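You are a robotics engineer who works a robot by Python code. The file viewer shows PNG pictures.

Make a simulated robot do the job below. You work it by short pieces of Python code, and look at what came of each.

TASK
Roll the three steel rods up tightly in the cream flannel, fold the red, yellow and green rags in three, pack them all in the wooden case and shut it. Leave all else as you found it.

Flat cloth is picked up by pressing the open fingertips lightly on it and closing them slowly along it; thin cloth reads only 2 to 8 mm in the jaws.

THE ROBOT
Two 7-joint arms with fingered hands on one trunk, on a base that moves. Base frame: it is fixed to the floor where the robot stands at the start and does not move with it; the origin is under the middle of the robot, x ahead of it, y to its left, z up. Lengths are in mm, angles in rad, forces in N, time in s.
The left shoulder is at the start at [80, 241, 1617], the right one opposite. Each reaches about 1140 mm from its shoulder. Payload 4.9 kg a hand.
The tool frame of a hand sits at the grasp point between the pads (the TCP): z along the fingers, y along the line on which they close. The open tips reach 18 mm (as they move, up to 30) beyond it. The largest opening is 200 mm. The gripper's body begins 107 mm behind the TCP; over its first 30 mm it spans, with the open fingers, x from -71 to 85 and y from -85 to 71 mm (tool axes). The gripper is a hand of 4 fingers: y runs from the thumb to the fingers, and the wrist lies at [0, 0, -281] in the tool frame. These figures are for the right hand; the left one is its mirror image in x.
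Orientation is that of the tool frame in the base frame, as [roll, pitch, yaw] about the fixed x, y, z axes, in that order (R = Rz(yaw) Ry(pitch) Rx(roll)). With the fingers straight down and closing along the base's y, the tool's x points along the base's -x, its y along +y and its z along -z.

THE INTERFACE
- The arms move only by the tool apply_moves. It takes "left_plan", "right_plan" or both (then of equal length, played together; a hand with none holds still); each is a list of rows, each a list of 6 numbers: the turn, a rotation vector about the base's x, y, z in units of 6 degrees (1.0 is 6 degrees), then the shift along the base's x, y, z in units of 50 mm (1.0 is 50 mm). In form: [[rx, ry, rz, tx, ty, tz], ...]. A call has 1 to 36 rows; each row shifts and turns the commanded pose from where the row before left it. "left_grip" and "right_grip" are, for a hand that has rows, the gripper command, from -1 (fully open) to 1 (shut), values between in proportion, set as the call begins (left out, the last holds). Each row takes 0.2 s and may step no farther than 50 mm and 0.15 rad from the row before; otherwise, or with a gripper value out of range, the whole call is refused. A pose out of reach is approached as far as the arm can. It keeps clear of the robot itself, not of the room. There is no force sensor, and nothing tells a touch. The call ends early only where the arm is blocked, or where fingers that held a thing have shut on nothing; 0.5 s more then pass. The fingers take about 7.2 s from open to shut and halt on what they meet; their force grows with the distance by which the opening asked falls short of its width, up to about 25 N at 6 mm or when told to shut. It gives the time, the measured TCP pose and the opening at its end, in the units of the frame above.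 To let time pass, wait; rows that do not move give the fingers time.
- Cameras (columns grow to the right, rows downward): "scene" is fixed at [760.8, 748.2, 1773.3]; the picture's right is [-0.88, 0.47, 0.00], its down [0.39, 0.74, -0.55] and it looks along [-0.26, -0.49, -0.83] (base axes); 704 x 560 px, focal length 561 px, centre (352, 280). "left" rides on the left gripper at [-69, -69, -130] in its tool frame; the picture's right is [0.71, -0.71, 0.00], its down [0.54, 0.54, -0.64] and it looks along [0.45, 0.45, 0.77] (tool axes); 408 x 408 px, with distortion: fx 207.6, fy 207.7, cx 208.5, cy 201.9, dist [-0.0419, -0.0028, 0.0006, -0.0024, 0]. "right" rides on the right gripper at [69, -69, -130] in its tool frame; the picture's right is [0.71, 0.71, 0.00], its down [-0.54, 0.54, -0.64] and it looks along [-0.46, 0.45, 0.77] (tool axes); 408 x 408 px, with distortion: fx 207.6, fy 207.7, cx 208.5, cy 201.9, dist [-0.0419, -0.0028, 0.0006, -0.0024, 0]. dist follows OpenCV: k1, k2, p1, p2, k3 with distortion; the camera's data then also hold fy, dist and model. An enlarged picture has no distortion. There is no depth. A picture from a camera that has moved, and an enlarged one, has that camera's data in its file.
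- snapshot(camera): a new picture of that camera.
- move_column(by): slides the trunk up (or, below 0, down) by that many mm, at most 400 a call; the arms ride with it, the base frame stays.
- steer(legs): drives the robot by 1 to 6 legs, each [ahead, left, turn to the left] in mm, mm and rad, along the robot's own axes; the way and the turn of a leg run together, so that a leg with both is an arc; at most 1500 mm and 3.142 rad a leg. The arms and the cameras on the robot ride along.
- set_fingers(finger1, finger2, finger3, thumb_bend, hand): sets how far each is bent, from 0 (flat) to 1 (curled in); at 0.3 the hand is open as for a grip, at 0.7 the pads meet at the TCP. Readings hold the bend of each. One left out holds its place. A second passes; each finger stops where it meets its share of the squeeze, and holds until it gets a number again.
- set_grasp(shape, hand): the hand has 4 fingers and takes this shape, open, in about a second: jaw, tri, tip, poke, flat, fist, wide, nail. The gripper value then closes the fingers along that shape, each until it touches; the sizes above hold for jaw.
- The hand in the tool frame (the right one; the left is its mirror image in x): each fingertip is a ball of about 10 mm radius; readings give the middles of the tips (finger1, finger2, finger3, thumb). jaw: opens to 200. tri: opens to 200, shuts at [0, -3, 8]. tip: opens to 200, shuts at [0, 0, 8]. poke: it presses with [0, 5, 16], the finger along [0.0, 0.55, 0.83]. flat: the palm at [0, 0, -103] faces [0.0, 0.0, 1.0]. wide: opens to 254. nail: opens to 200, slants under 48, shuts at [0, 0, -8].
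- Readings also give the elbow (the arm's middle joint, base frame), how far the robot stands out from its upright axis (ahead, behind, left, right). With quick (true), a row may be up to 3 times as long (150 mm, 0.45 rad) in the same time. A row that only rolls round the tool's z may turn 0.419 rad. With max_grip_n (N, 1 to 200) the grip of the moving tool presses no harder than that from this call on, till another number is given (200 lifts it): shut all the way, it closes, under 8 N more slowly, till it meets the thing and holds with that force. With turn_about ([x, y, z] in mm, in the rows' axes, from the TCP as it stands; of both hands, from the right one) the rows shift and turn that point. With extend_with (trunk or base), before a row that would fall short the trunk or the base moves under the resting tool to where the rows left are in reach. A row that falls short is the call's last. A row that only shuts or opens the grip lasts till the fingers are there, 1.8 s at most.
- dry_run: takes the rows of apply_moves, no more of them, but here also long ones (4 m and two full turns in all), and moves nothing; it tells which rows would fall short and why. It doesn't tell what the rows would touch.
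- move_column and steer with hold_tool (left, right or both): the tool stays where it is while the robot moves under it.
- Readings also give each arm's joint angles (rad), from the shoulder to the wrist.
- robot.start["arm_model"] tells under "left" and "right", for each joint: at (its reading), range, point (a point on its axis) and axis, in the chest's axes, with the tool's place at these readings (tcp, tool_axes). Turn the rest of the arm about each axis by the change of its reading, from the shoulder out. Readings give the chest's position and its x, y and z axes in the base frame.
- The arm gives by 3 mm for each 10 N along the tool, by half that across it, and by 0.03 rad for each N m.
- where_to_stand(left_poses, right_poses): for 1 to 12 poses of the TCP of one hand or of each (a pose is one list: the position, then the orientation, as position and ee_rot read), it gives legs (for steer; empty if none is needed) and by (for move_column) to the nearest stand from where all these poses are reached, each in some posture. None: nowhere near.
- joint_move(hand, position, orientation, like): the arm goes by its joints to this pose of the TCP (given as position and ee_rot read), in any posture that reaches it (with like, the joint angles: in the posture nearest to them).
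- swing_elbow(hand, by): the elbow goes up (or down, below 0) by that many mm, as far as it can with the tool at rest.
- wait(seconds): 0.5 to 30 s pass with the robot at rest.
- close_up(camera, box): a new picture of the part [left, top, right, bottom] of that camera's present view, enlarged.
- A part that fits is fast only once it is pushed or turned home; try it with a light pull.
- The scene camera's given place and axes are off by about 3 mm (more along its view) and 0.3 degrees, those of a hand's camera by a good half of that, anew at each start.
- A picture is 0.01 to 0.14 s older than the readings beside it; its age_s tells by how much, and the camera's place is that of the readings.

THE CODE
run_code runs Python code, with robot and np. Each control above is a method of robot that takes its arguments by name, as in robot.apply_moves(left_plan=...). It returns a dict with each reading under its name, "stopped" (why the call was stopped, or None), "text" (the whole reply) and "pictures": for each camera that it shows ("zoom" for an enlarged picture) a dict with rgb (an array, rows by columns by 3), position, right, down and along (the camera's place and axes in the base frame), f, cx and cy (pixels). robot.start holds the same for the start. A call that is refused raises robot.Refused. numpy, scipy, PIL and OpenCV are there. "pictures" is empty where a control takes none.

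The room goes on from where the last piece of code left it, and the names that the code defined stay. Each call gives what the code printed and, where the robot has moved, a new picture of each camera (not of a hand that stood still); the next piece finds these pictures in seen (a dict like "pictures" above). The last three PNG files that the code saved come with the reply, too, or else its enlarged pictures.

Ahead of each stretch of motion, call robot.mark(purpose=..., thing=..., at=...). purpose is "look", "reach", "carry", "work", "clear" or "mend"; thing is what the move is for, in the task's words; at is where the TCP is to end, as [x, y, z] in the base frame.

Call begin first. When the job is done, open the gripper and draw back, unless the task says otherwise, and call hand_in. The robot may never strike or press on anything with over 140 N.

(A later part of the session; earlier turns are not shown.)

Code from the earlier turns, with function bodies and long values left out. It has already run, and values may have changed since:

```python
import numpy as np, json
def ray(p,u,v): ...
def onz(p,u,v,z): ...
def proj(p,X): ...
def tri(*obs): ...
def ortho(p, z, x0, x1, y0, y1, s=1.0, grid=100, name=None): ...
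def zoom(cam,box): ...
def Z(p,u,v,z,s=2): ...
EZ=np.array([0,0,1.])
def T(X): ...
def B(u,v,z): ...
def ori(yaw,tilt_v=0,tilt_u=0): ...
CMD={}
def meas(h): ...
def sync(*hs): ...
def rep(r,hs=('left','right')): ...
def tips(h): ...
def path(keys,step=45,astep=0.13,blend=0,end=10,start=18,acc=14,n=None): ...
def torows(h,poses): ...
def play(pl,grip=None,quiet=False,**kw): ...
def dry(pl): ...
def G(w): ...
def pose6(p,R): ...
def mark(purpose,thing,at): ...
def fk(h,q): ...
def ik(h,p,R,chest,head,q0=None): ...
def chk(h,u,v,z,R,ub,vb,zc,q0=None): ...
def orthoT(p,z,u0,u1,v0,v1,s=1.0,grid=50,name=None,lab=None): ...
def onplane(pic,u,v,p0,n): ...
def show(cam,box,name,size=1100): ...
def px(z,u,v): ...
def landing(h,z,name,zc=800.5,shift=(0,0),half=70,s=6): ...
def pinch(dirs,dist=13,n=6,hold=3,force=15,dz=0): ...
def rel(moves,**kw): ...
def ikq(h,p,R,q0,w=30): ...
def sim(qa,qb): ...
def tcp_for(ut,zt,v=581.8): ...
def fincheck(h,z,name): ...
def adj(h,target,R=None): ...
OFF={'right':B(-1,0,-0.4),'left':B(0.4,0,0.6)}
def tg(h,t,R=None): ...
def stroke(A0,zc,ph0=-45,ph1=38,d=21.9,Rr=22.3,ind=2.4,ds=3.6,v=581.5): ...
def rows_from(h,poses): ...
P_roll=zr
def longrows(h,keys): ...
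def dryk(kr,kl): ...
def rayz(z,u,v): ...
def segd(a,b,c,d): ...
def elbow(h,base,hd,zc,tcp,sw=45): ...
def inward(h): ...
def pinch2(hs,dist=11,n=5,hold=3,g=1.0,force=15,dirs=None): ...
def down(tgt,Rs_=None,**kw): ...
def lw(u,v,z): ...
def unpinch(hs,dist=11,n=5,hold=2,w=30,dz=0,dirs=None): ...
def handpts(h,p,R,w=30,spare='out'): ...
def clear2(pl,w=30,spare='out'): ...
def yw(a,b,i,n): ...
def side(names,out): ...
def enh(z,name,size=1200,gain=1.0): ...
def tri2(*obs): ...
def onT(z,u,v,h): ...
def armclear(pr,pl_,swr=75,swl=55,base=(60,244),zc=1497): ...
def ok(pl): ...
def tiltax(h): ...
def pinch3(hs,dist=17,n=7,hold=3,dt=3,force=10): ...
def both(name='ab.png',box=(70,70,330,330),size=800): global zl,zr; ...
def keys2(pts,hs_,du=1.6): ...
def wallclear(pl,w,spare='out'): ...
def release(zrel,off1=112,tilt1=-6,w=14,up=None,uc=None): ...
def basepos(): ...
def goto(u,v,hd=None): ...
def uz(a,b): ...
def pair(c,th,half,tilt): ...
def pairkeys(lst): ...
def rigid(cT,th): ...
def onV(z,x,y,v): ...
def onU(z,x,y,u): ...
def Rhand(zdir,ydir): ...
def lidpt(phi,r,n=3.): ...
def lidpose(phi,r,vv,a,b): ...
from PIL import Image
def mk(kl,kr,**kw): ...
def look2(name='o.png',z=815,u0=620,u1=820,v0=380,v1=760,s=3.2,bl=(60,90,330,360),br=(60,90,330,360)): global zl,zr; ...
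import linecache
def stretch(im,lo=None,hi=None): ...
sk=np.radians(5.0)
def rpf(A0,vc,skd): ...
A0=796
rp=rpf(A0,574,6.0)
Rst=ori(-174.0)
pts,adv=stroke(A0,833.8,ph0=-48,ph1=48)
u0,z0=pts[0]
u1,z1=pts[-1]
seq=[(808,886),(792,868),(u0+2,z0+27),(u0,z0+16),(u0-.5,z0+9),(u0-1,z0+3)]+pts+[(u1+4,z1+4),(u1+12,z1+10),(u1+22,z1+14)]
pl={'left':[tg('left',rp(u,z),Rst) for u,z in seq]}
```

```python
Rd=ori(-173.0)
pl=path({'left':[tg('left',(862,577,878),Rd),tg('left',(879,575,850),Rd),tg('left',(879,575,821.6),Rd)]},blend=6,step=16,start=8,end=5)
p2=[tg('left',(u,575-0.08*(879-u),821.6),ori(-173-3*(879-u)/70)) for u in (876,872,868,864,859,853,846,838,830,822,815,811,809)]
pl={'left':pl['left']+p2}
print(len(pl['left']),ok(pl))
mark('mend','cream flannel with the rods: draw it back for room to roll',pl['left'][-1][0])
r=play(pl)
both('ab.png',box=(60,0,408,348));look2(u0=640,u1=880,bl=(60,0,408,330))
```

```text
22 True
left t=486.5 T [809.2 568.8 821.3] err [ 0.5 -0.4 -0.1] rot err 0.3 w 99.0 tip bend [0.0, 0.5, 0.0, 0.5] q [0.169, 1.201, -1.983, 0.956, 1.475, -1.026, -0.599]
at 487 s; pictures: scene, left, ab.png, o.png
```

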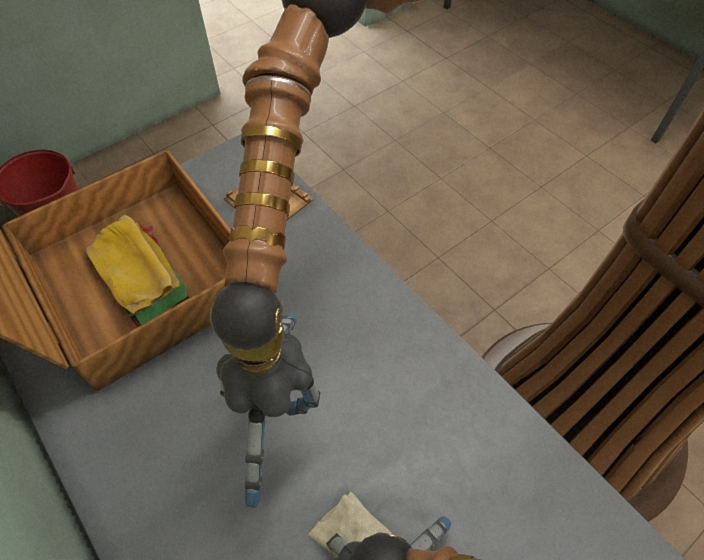

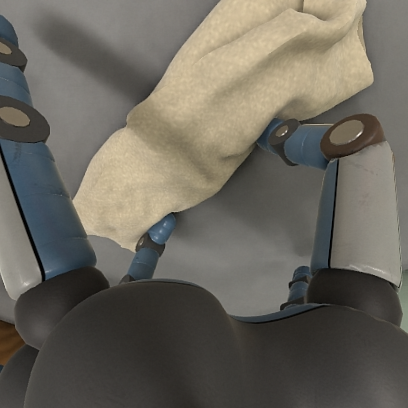

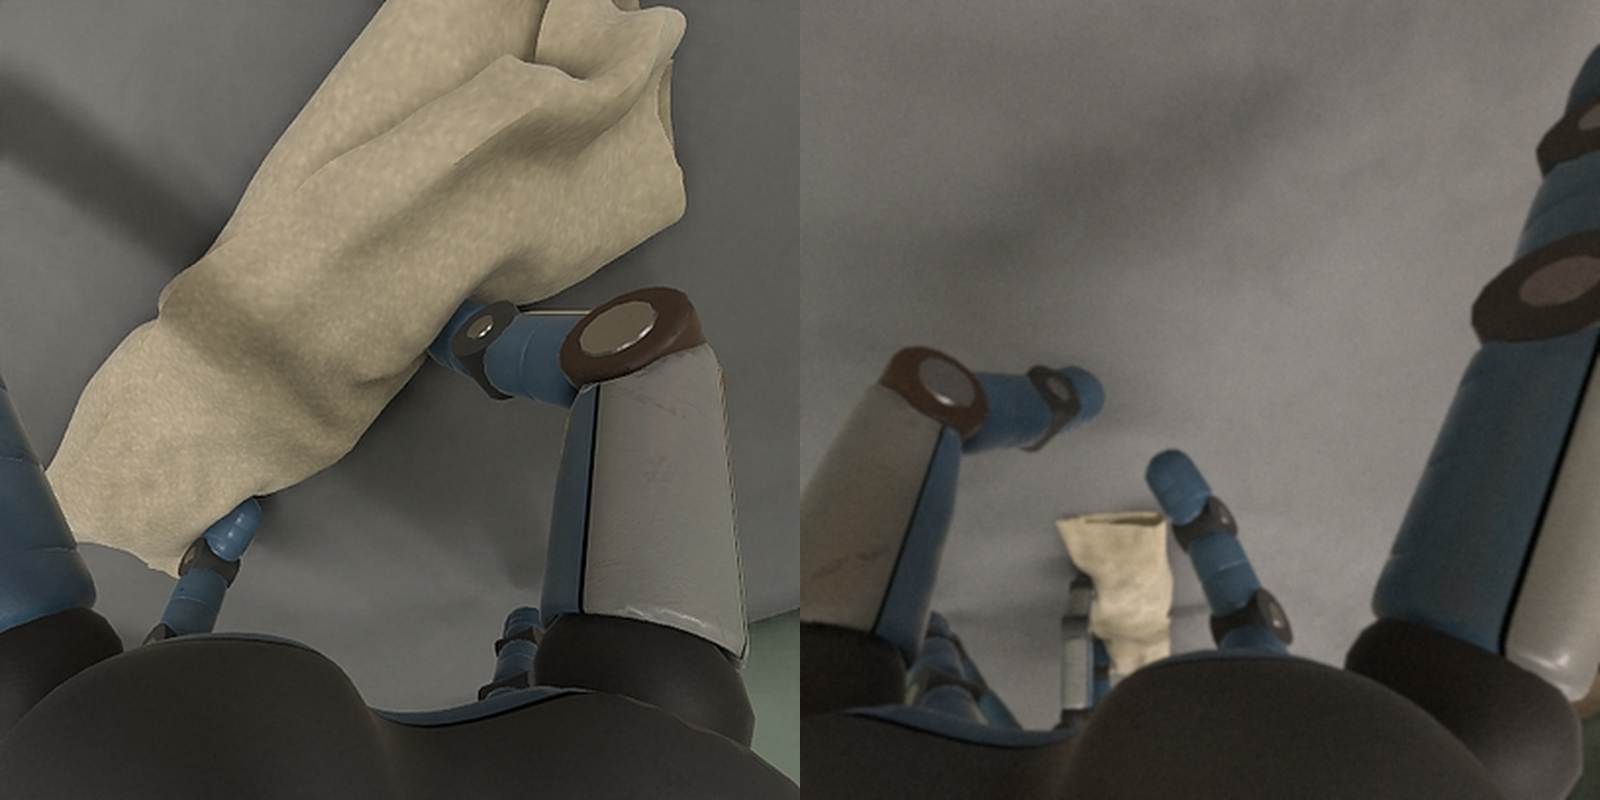

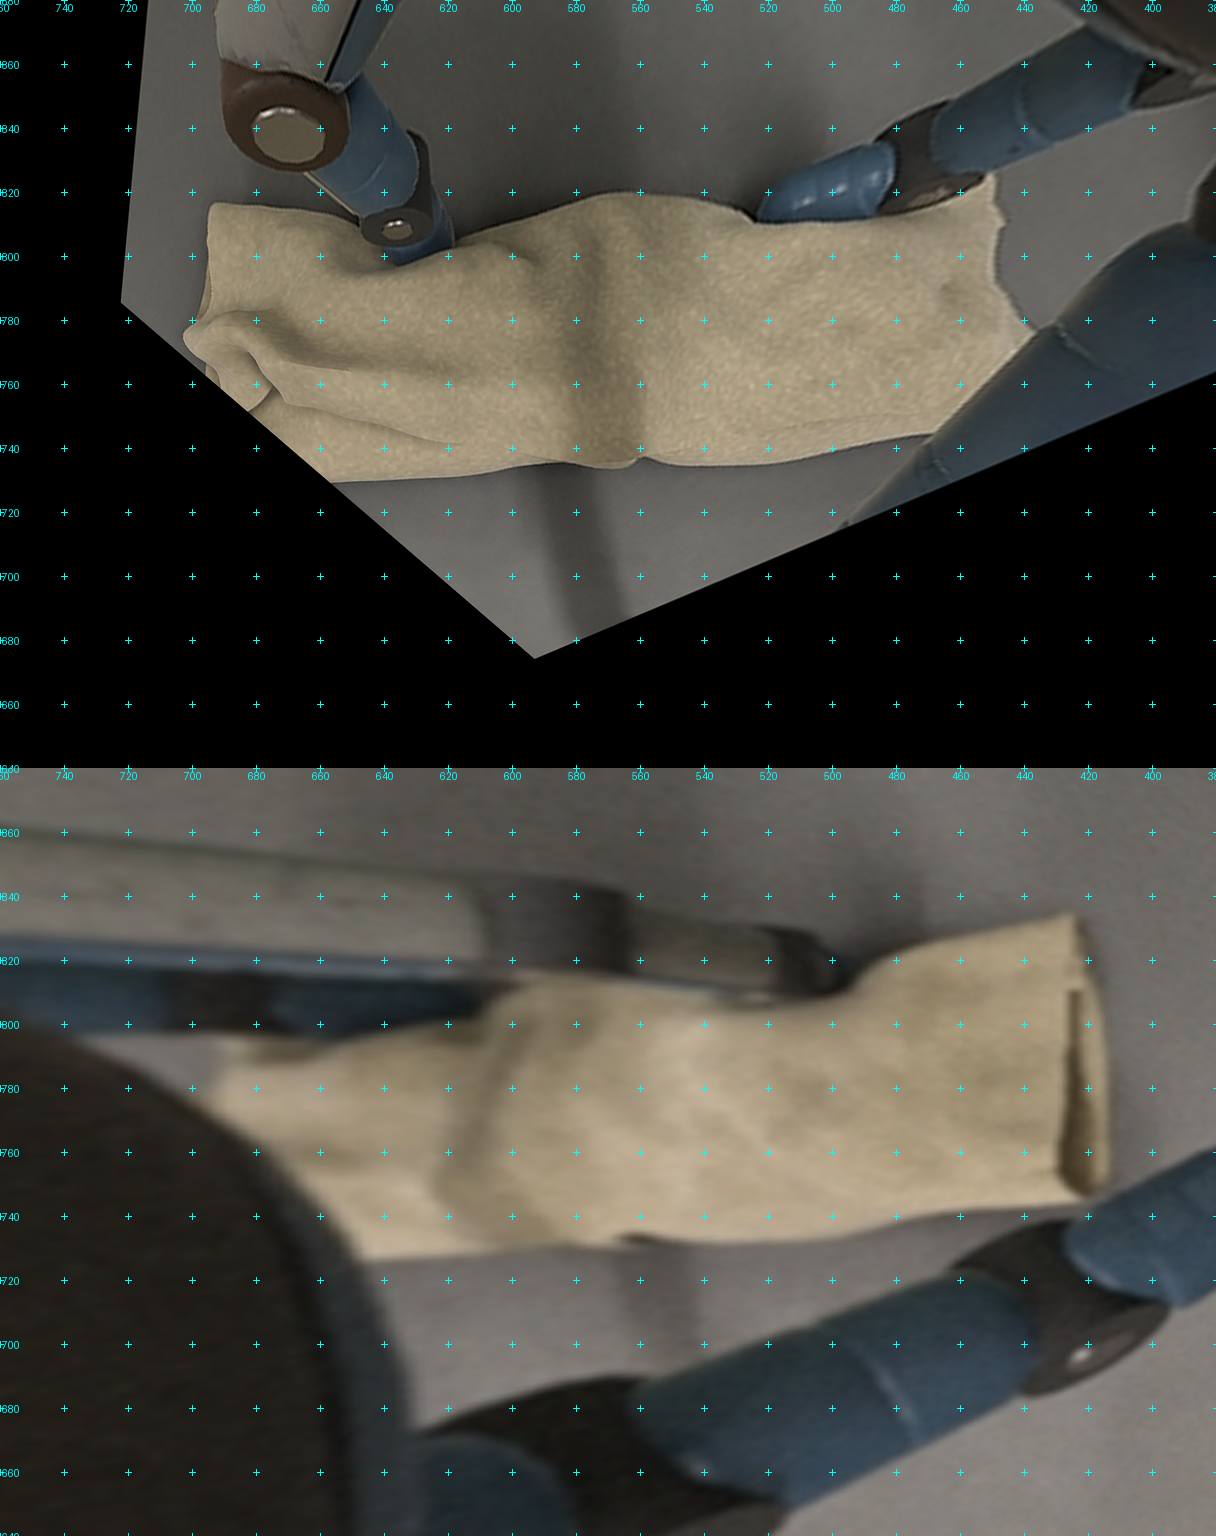

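```python
z1_=show('right',(160,210,250,300),'a.png',1000)
z2_=show('scene',(295,480,415,560),'b.png',1200)
z3_=zoom('left',(60,0,408,280));stretch(Image.fromarray(z3_['rgb']).resize((1300,1046),Image.LANCZOS)).save('c.png')
print(np.round(tips('left'),1),T(np.array(z3_['position'])),T(np.array(z1_['position'])))
```

```text
[[663.7 558.1 833.9]
 [813.8 510.5 813.1]
 [955.1 579.5 834.9]
 [804.9 628.6 812.1]] [735.7 632.6 951.4] [ 775.4  171.1 1055.7]
at 487 s; pictures: a.png, b.png, c.png
```

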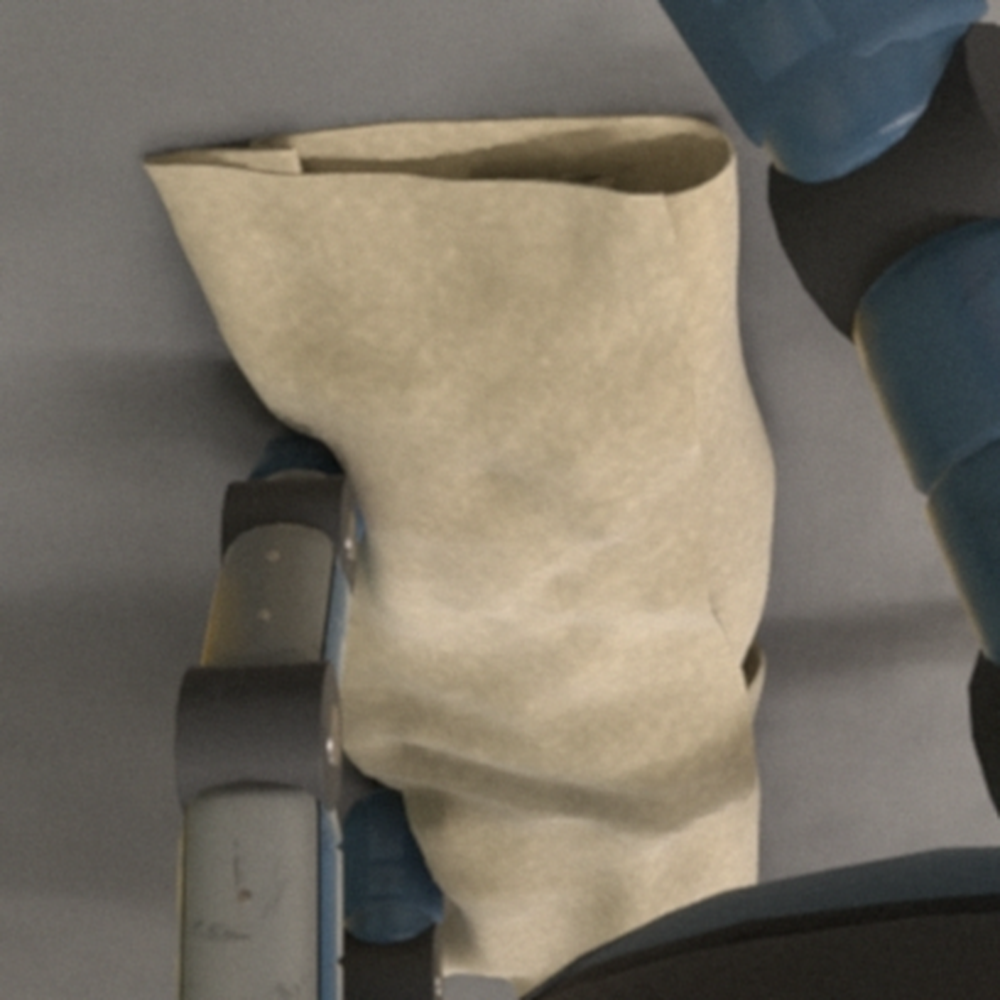

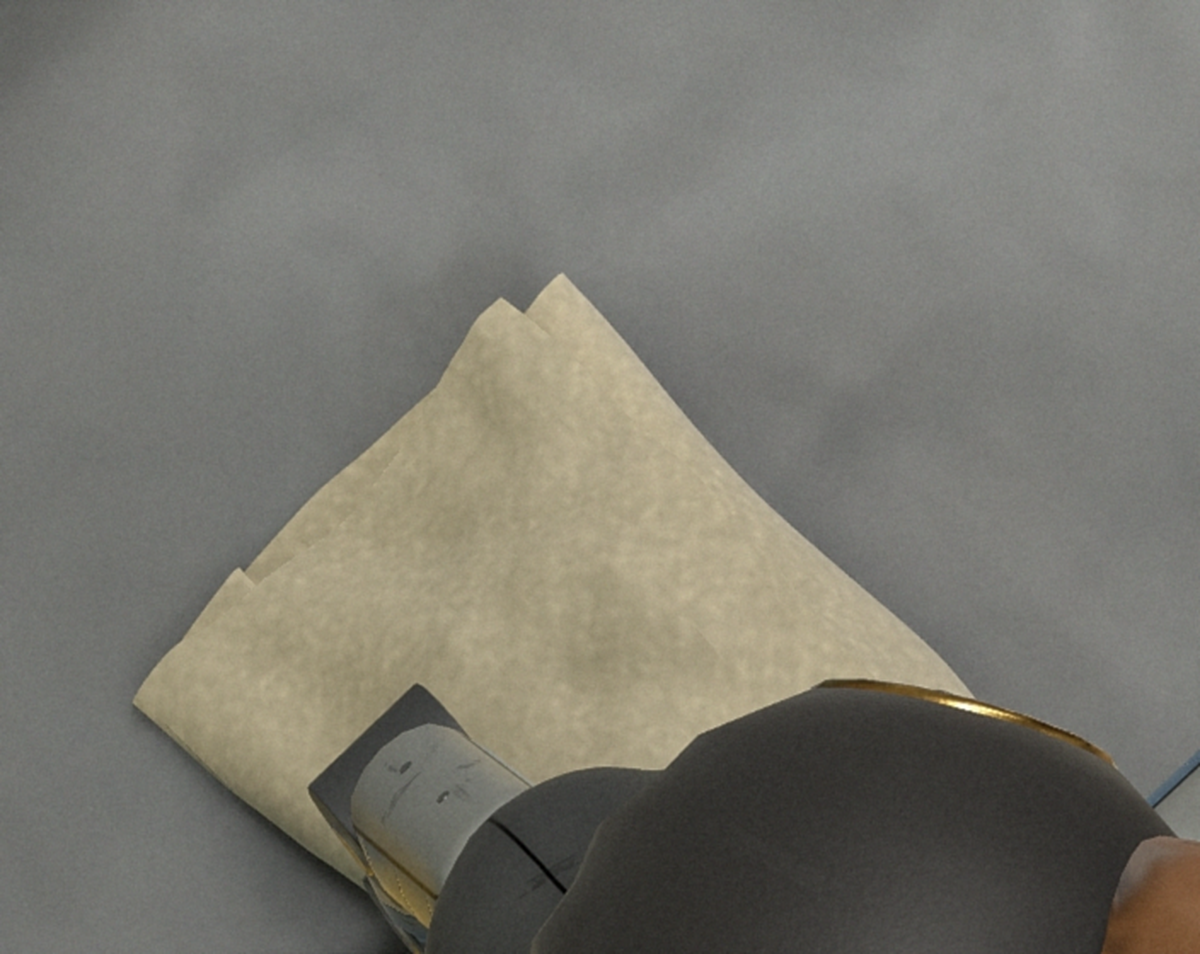

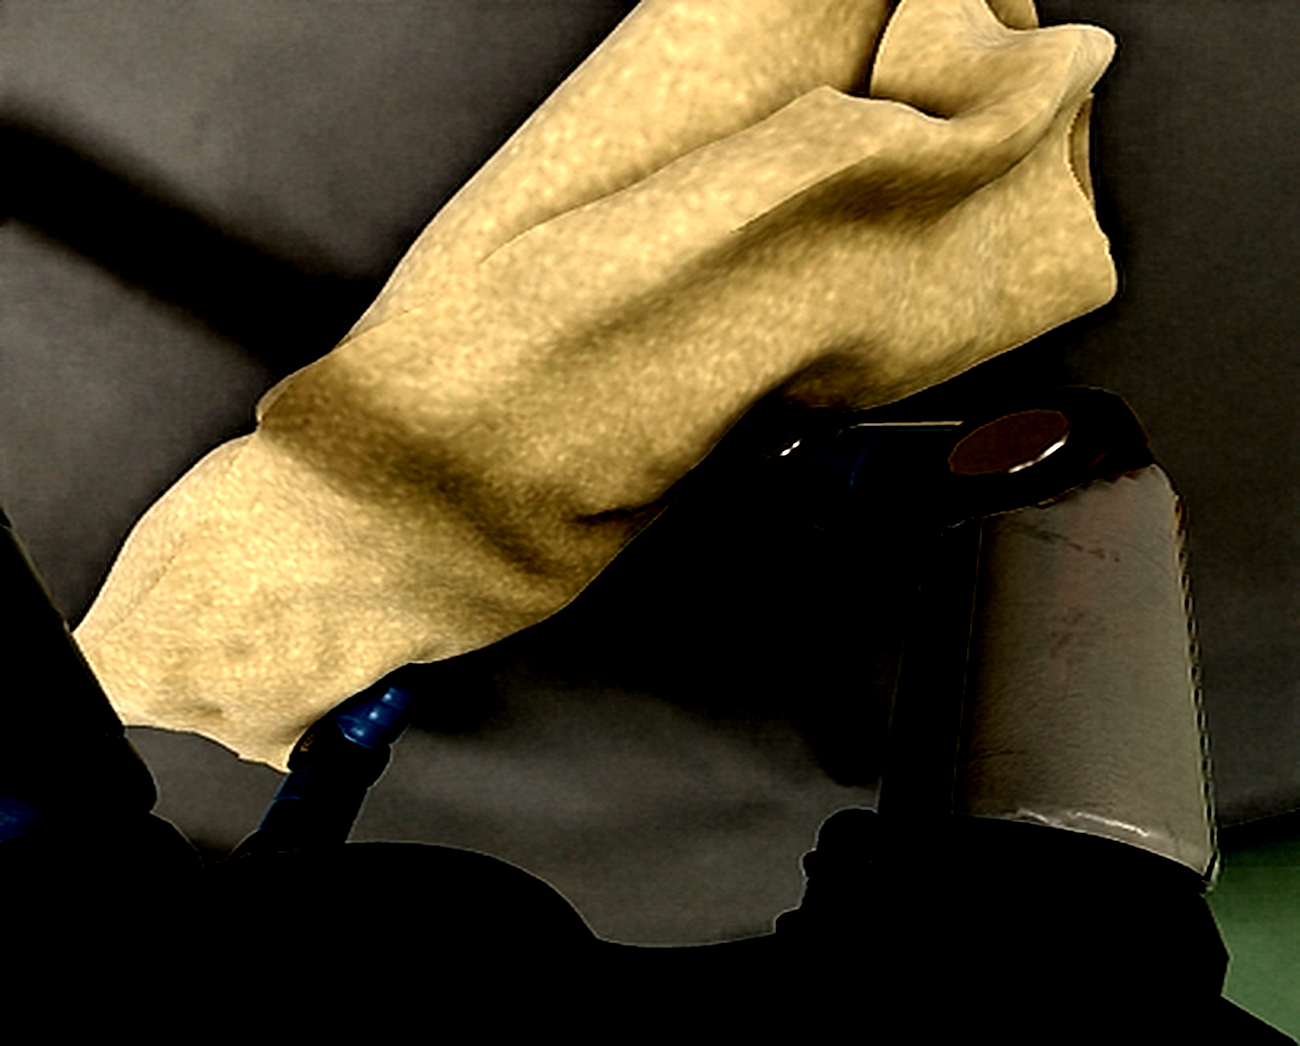

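```python
stretch(orthoT(P_roll,815,640,820,400,760,s=3.8,grid=20)).save('a.png')
import re
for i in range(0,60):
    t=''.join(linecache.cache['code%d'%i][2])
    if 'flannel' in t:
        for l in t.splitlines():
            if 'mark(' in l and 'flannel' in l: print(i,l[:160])
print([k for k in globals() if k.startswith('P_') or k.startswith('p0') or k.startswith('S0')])
st=robot.start['pictures']['scene']
orthoT(st,802,280,900,350,800,s=2,grid=20).save('b.png')
```

```text
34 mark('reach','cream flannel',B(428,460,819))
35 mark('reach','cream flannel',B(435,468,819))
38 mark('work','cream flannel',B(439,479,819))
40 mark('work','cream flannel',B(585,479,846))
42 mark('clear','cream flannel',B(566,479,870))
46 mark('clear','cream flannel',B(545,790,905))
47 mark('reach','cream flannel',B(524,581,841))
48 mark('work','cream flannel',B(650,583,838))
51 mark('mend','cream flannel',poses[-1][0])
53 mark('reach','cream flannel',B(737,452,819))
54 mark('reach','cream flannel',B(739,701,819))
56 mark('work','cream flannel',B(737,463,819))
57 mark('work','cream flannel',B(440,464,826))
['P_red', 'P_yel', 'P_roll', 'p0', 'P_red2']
at 487 s; pictures: a.png, b.png
```

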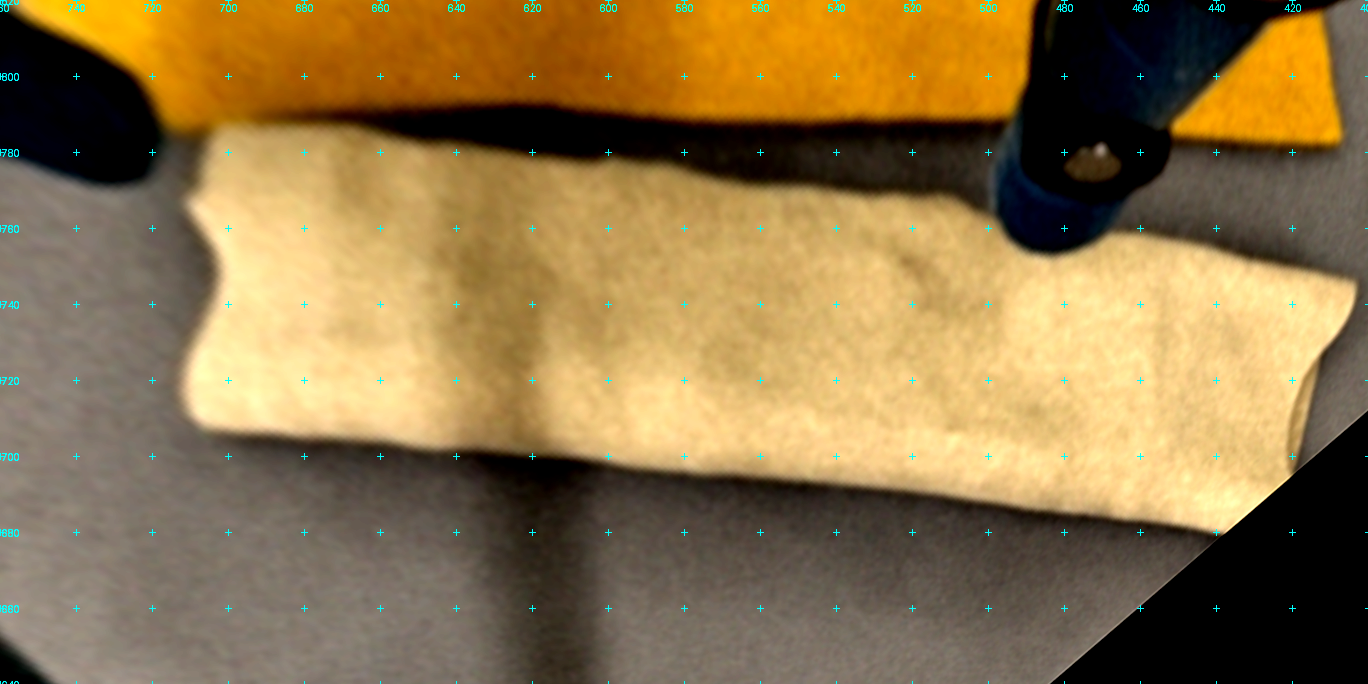

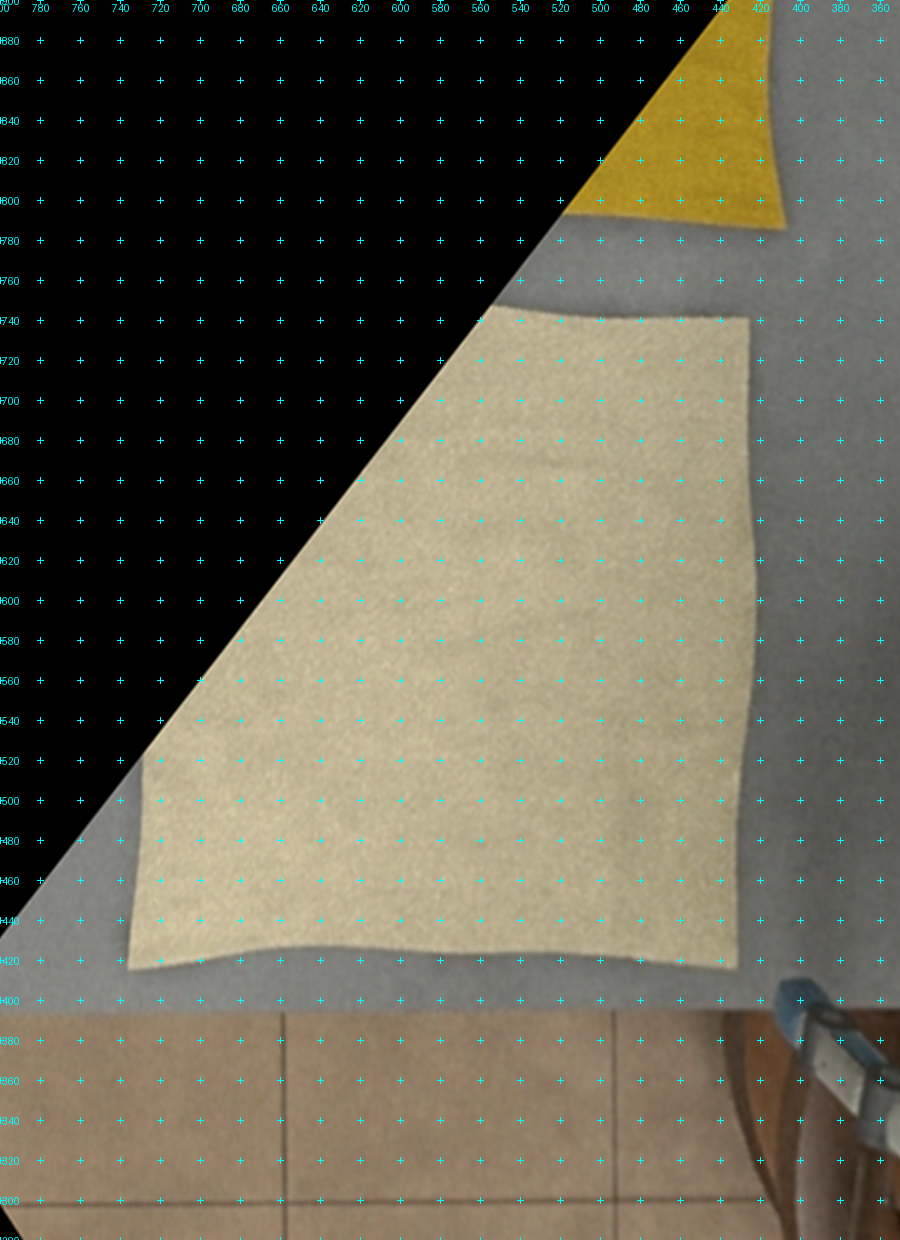

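```python
pl=path({'left':[tg('left',(822,570,826),ori(-176)),tg('left',(826,570,868),ori(-172)),tg('left',(800,570,885),ori(-130)),tg('left',(768,570,878),ori(-86))]},blend=7,step=20,start=6,end=8)
print(len(pl['left']),ok(pl),clear2(pl,60))
mark('mend','cream flannel: its outer end',pl['left'][-1][0])
r=play(pl,grip={'left':G(30)})
print(np.round(tips('left'),1))
za=show('left',(0,20,388,330),'a.png',1200)
stretch(orthoT(za,822,700,860,420,720,s=4.5,grid=10)).save('b.png')
z1_=show('right',(160,210,250,300),'c.png',900)
```

```text
16 True [125, 118, 112, 109, 110, 112, 115, 120, 125, 129, 119, 112, 107, 105, 102, 98]
left t=490.3 T [767.5 569.7 876.7] err [-0.2 -0.1 -1.1] rot err 0.4 w 30.6 tip bend [0.0, 0.64, 0.0, 0.64] q [0.295, 1.278, -1.983, 1.274, 1.379, -1.101, 1.168]
[[778.3 425.3 887.7]
 [790.9 571.1 868.4]
 [756.8 715.5 890.7]
 [742.6 568.  868.5]]
at 490 s; pictures: scene, left, a.png, b.png, c.png
```

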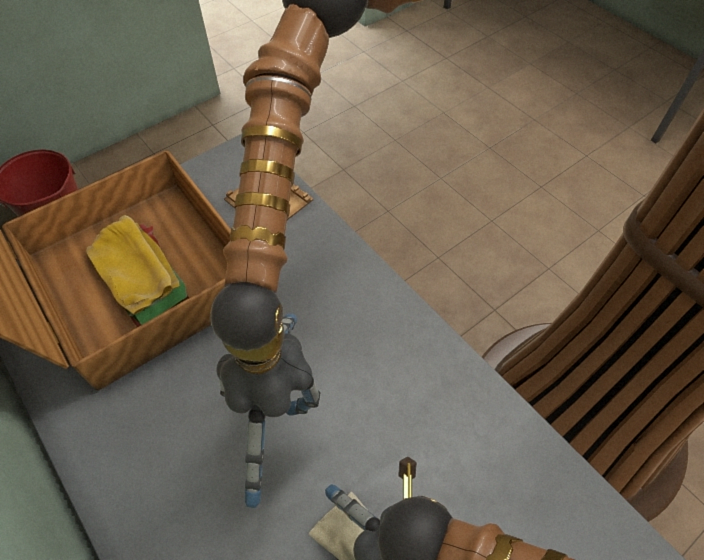

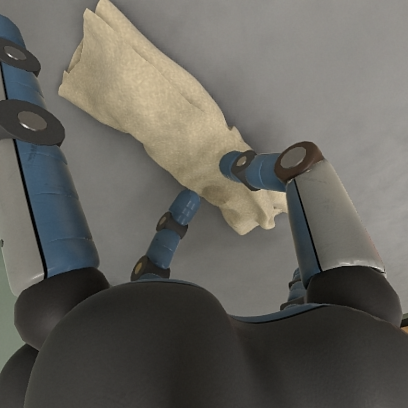

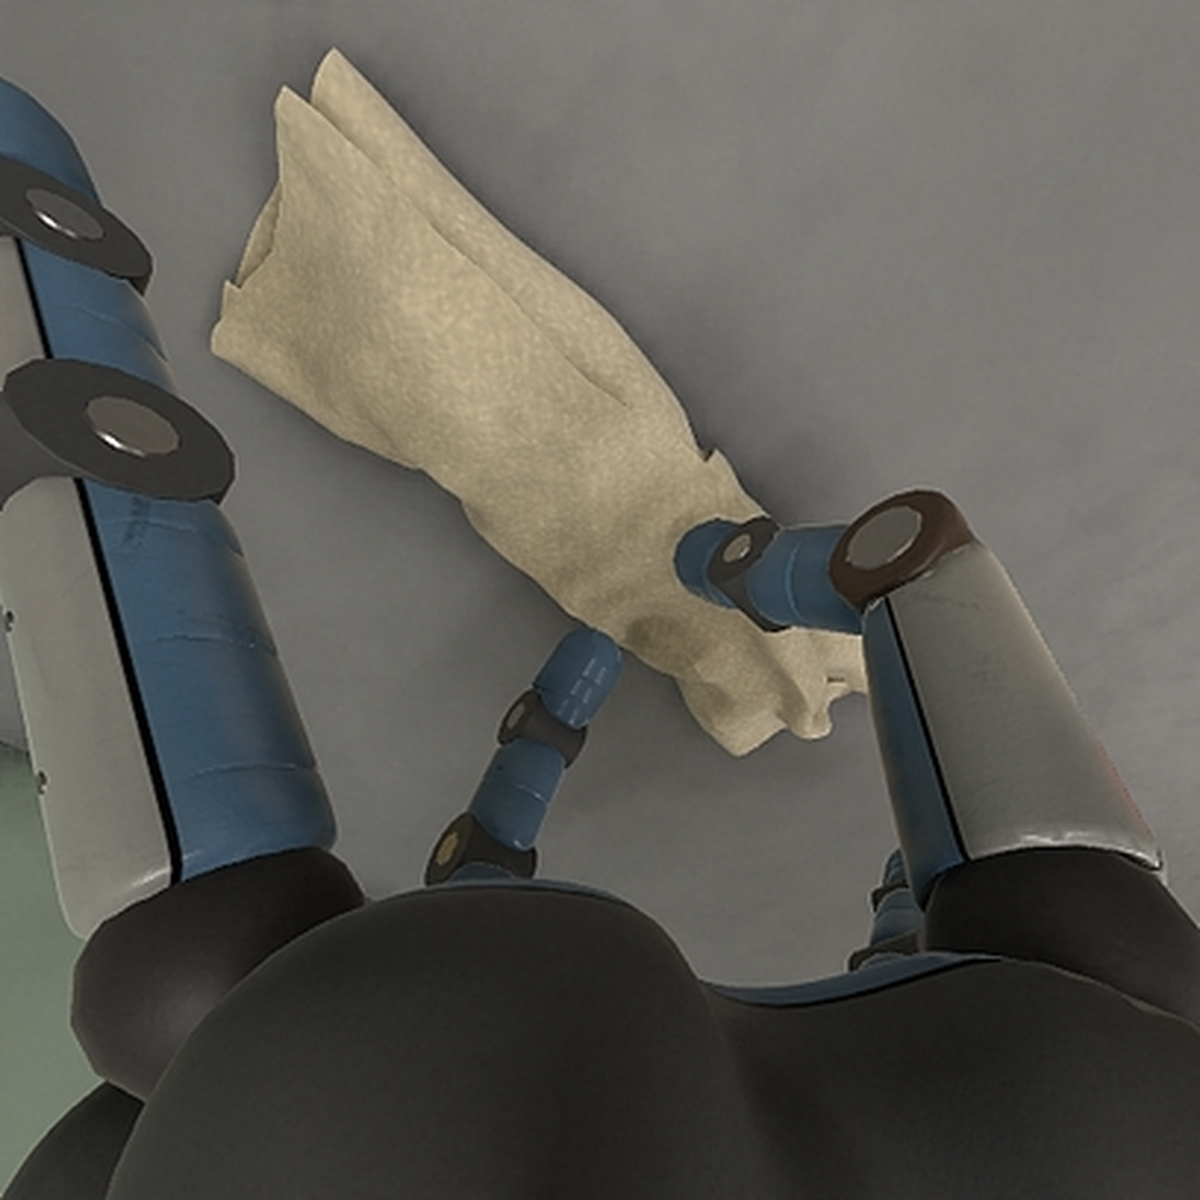

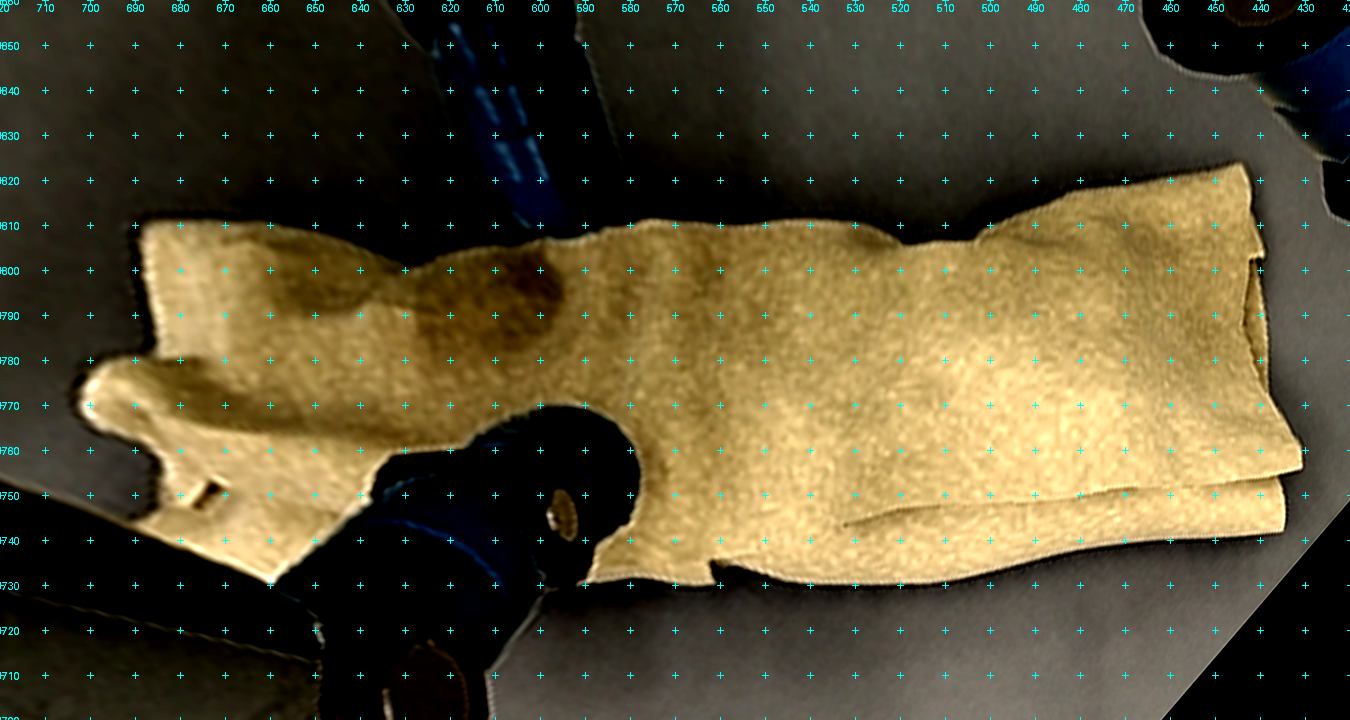

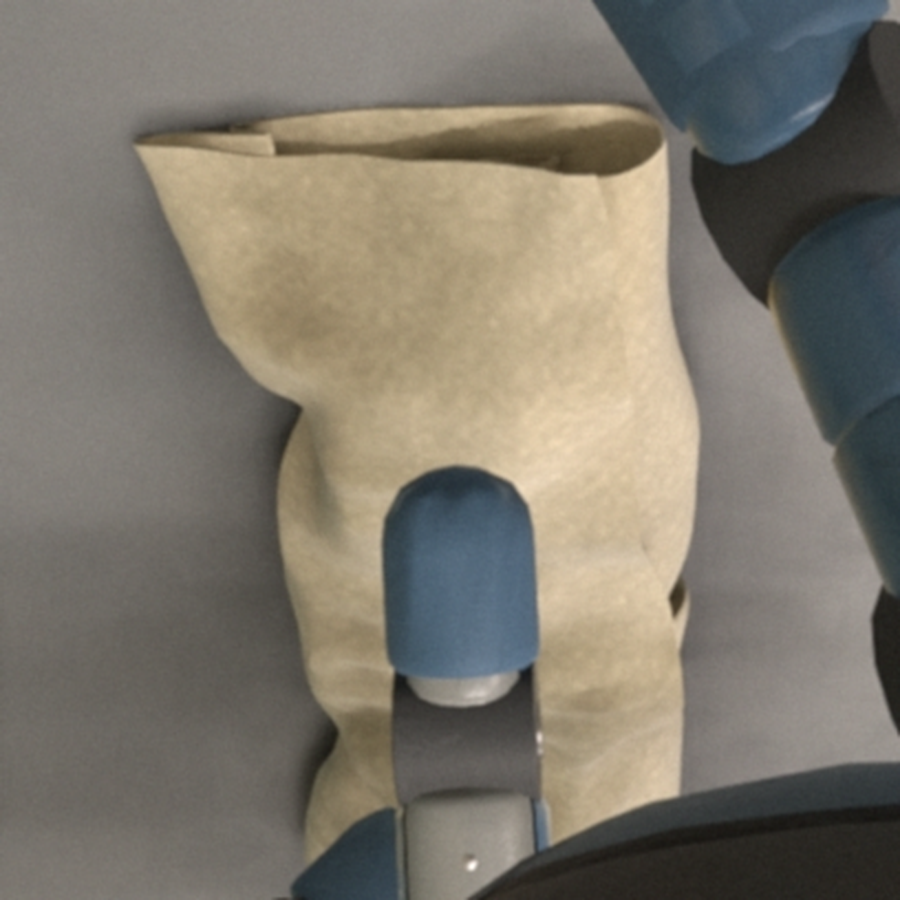

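```python
mark('mend','cream flannel: its outer end',B(765.5,568,840.8))
pl=path({'left':[tg('left',(765.5,568,840.6),ori(-86))]},step=14,start=10,end=3,acc=5)
r=play(pl)
print(np.round(tips('left'),1))
za=show('left',(90,70,330,310),'a.png',1000)
z1_=show('right',(160,210,250,300),'c.png',900)
```

```text
left t=491.8 T [765.2 566.8 840.9] err [-0.  -0.9  0.5] rot err 0.3 w 30.9 tip bend [0.0, 0.65, 0.0, 0.64] q [0.269, 1.218, -1.983, 1.197, 1.353, -1.073, 1.138]
[[775.4 422.4 851.7]
 [788.7 568.5 832.5]
 [755.  712.7 855.1]
 [740.3 565.3 832.7]]
at 492 s; pictures: scene, left, a.png, c.png
```

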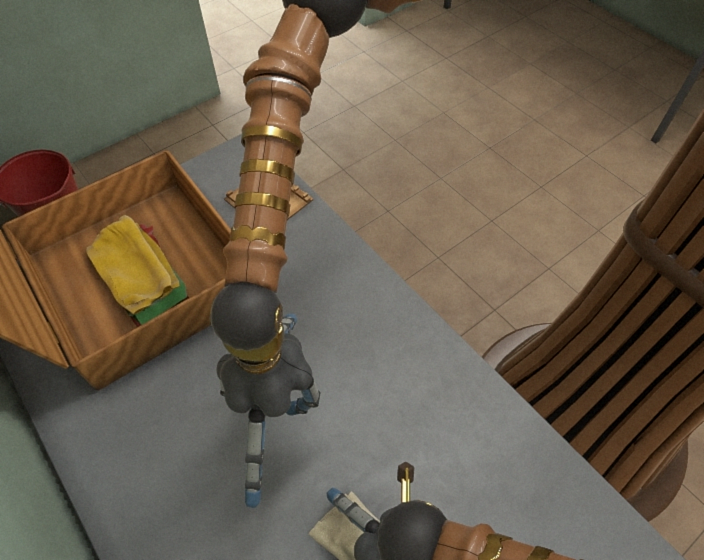

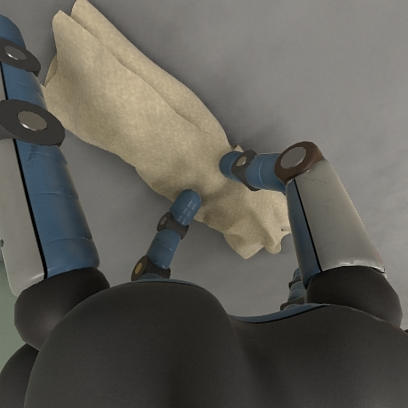

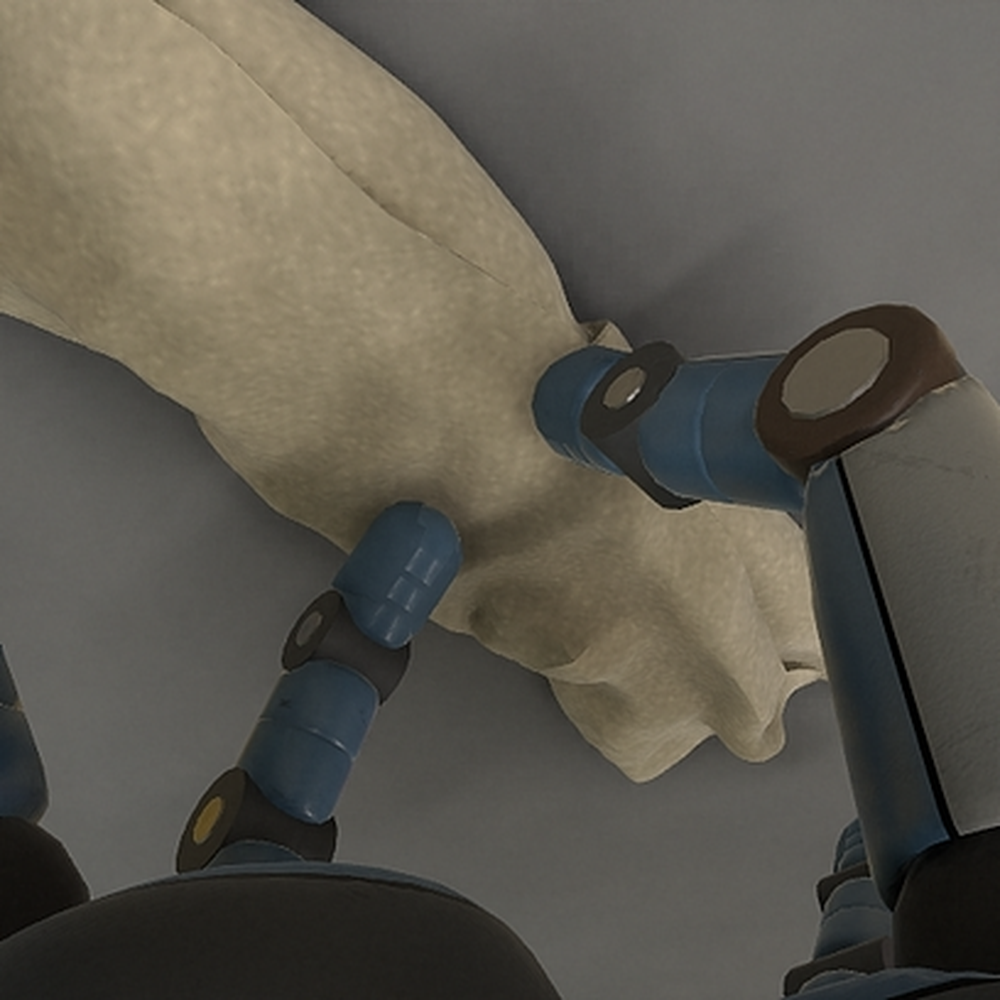

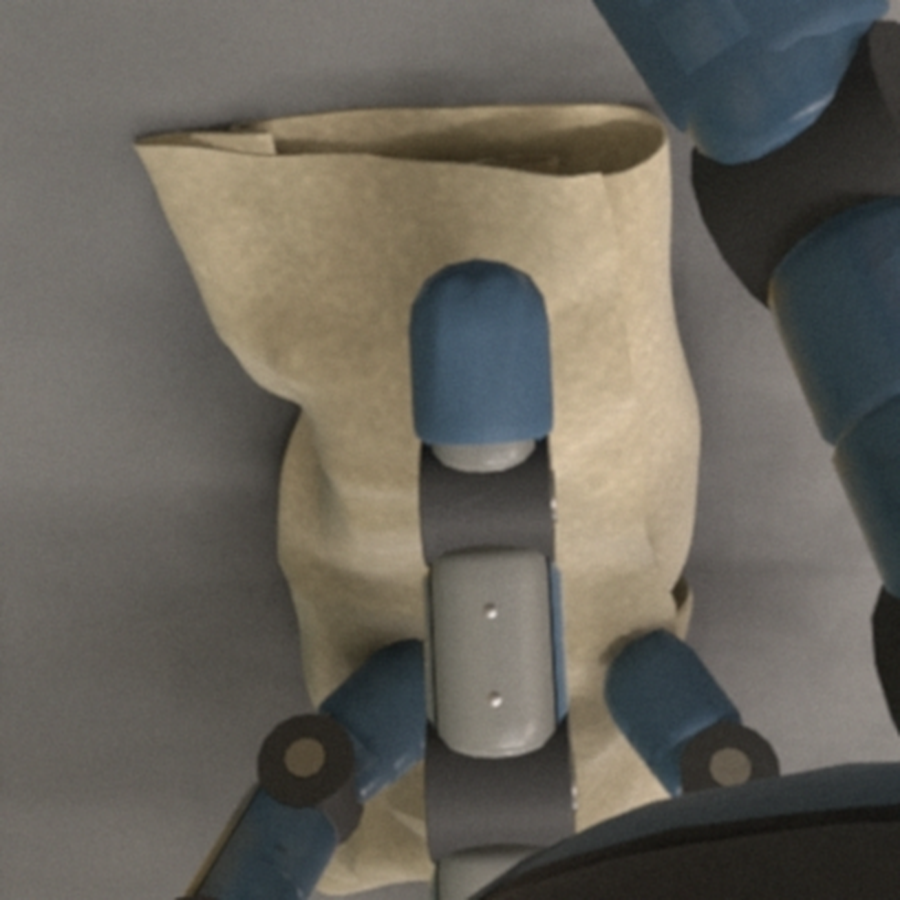

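```python
p,R=CMD['left'];d=inward('left')
r=play({'left':[(p-EZ*1.9,R)]},quiet=True)
p=CMD['left'][0];rep(r,['left'])
rows=[(p+d*15*min(1,(i+1)/5),R) for i in range(8)]
r=play({'left':rows},grip={'left':1.0},max_grip_n=12)
print(np.round(tips('left'),1))
za=show('left',(90,70,330,310),'a.png',1000)
z1_=show('right',(160,210,250,300),'c.png',900)
```

```text
left t=492.6 T [765.  567.  840.1] err [-0.2 -0.8  1.6] rot err 0.2 w 31.9 tip bend [0.0, 0.65, 0.0, 0.64] q [0.269, 1.218, -1.983, 1.197, 1.349, -1.072, 1.138]
left t=494.7 T [780.6 568.6 839.5] err [ 0.4 -0.2  1. ] rot err 0.2 w 5.7 tip bend [0.14, 0.71, 0.13, 0.66] q [0.246, 1.22, -1.977, 1.136, 1.384, -1.066, 1.089]
[[789.9 436.8 839.8]
 [782.8 568.9 831.6]
 [771.1 703.2 844.7]
 [763.4 567.2 833.9]]
at 495 s; pictures: scene, left, a.png, c.png
```

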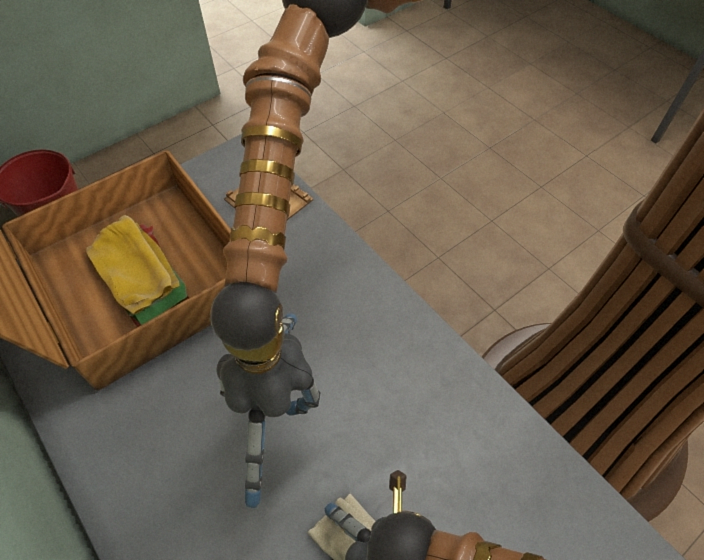

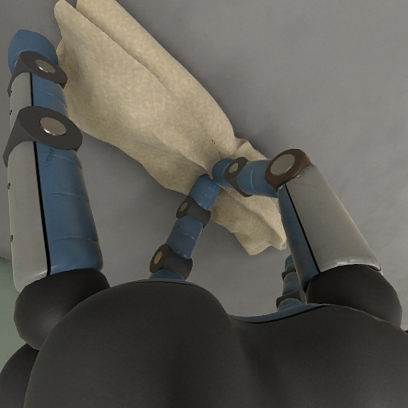

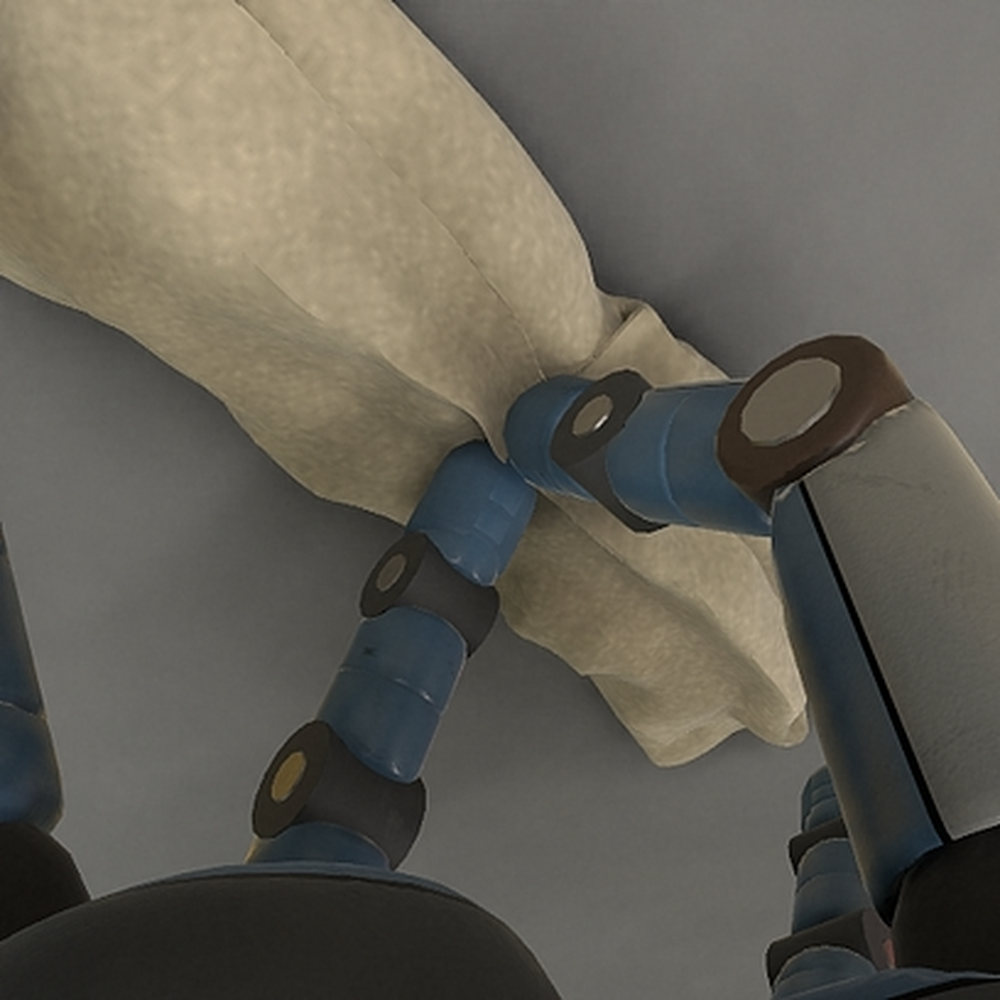

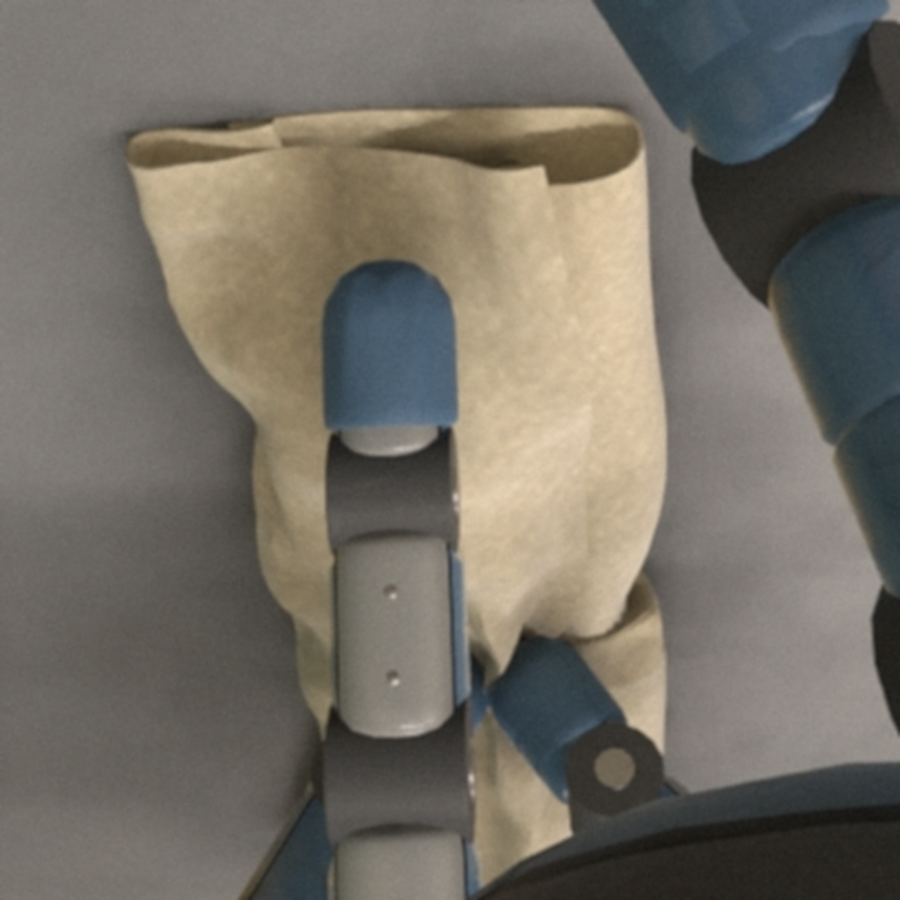

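```python
mark('mend','cream flannel: pull its outer end tight',B(770,568,856))
pl=rel({'left':[(-1,0,8),(-10,-0.7,17)]},n=5,step=5,start=3,end=3)
r=play(pl)
print(np.round(tips('left'),1))
za=show('left',(60,40,340,320),'a.png',1100)
z1_=show('right',(160,210,250,300),'c.png',900)
```

```text
left t=496.3 T [770.4 568.  855.2] err [ 0.2 -0.  -0.3] rot err 0.2 w 5.5 tip bend [0.21, 0.71, 0.26, 0.66] q [0.274, 1.241, -1.977, 1.215, 1.367, -1.086, 1.136]
[[779.4 445.3 850.7]
 [770.8 567.8 848. ]
 [761.7 683.7 849.8]
 [753.1 566.9 848.8]]
at 496 s; pictures: scene, left, a.png, c.png
```

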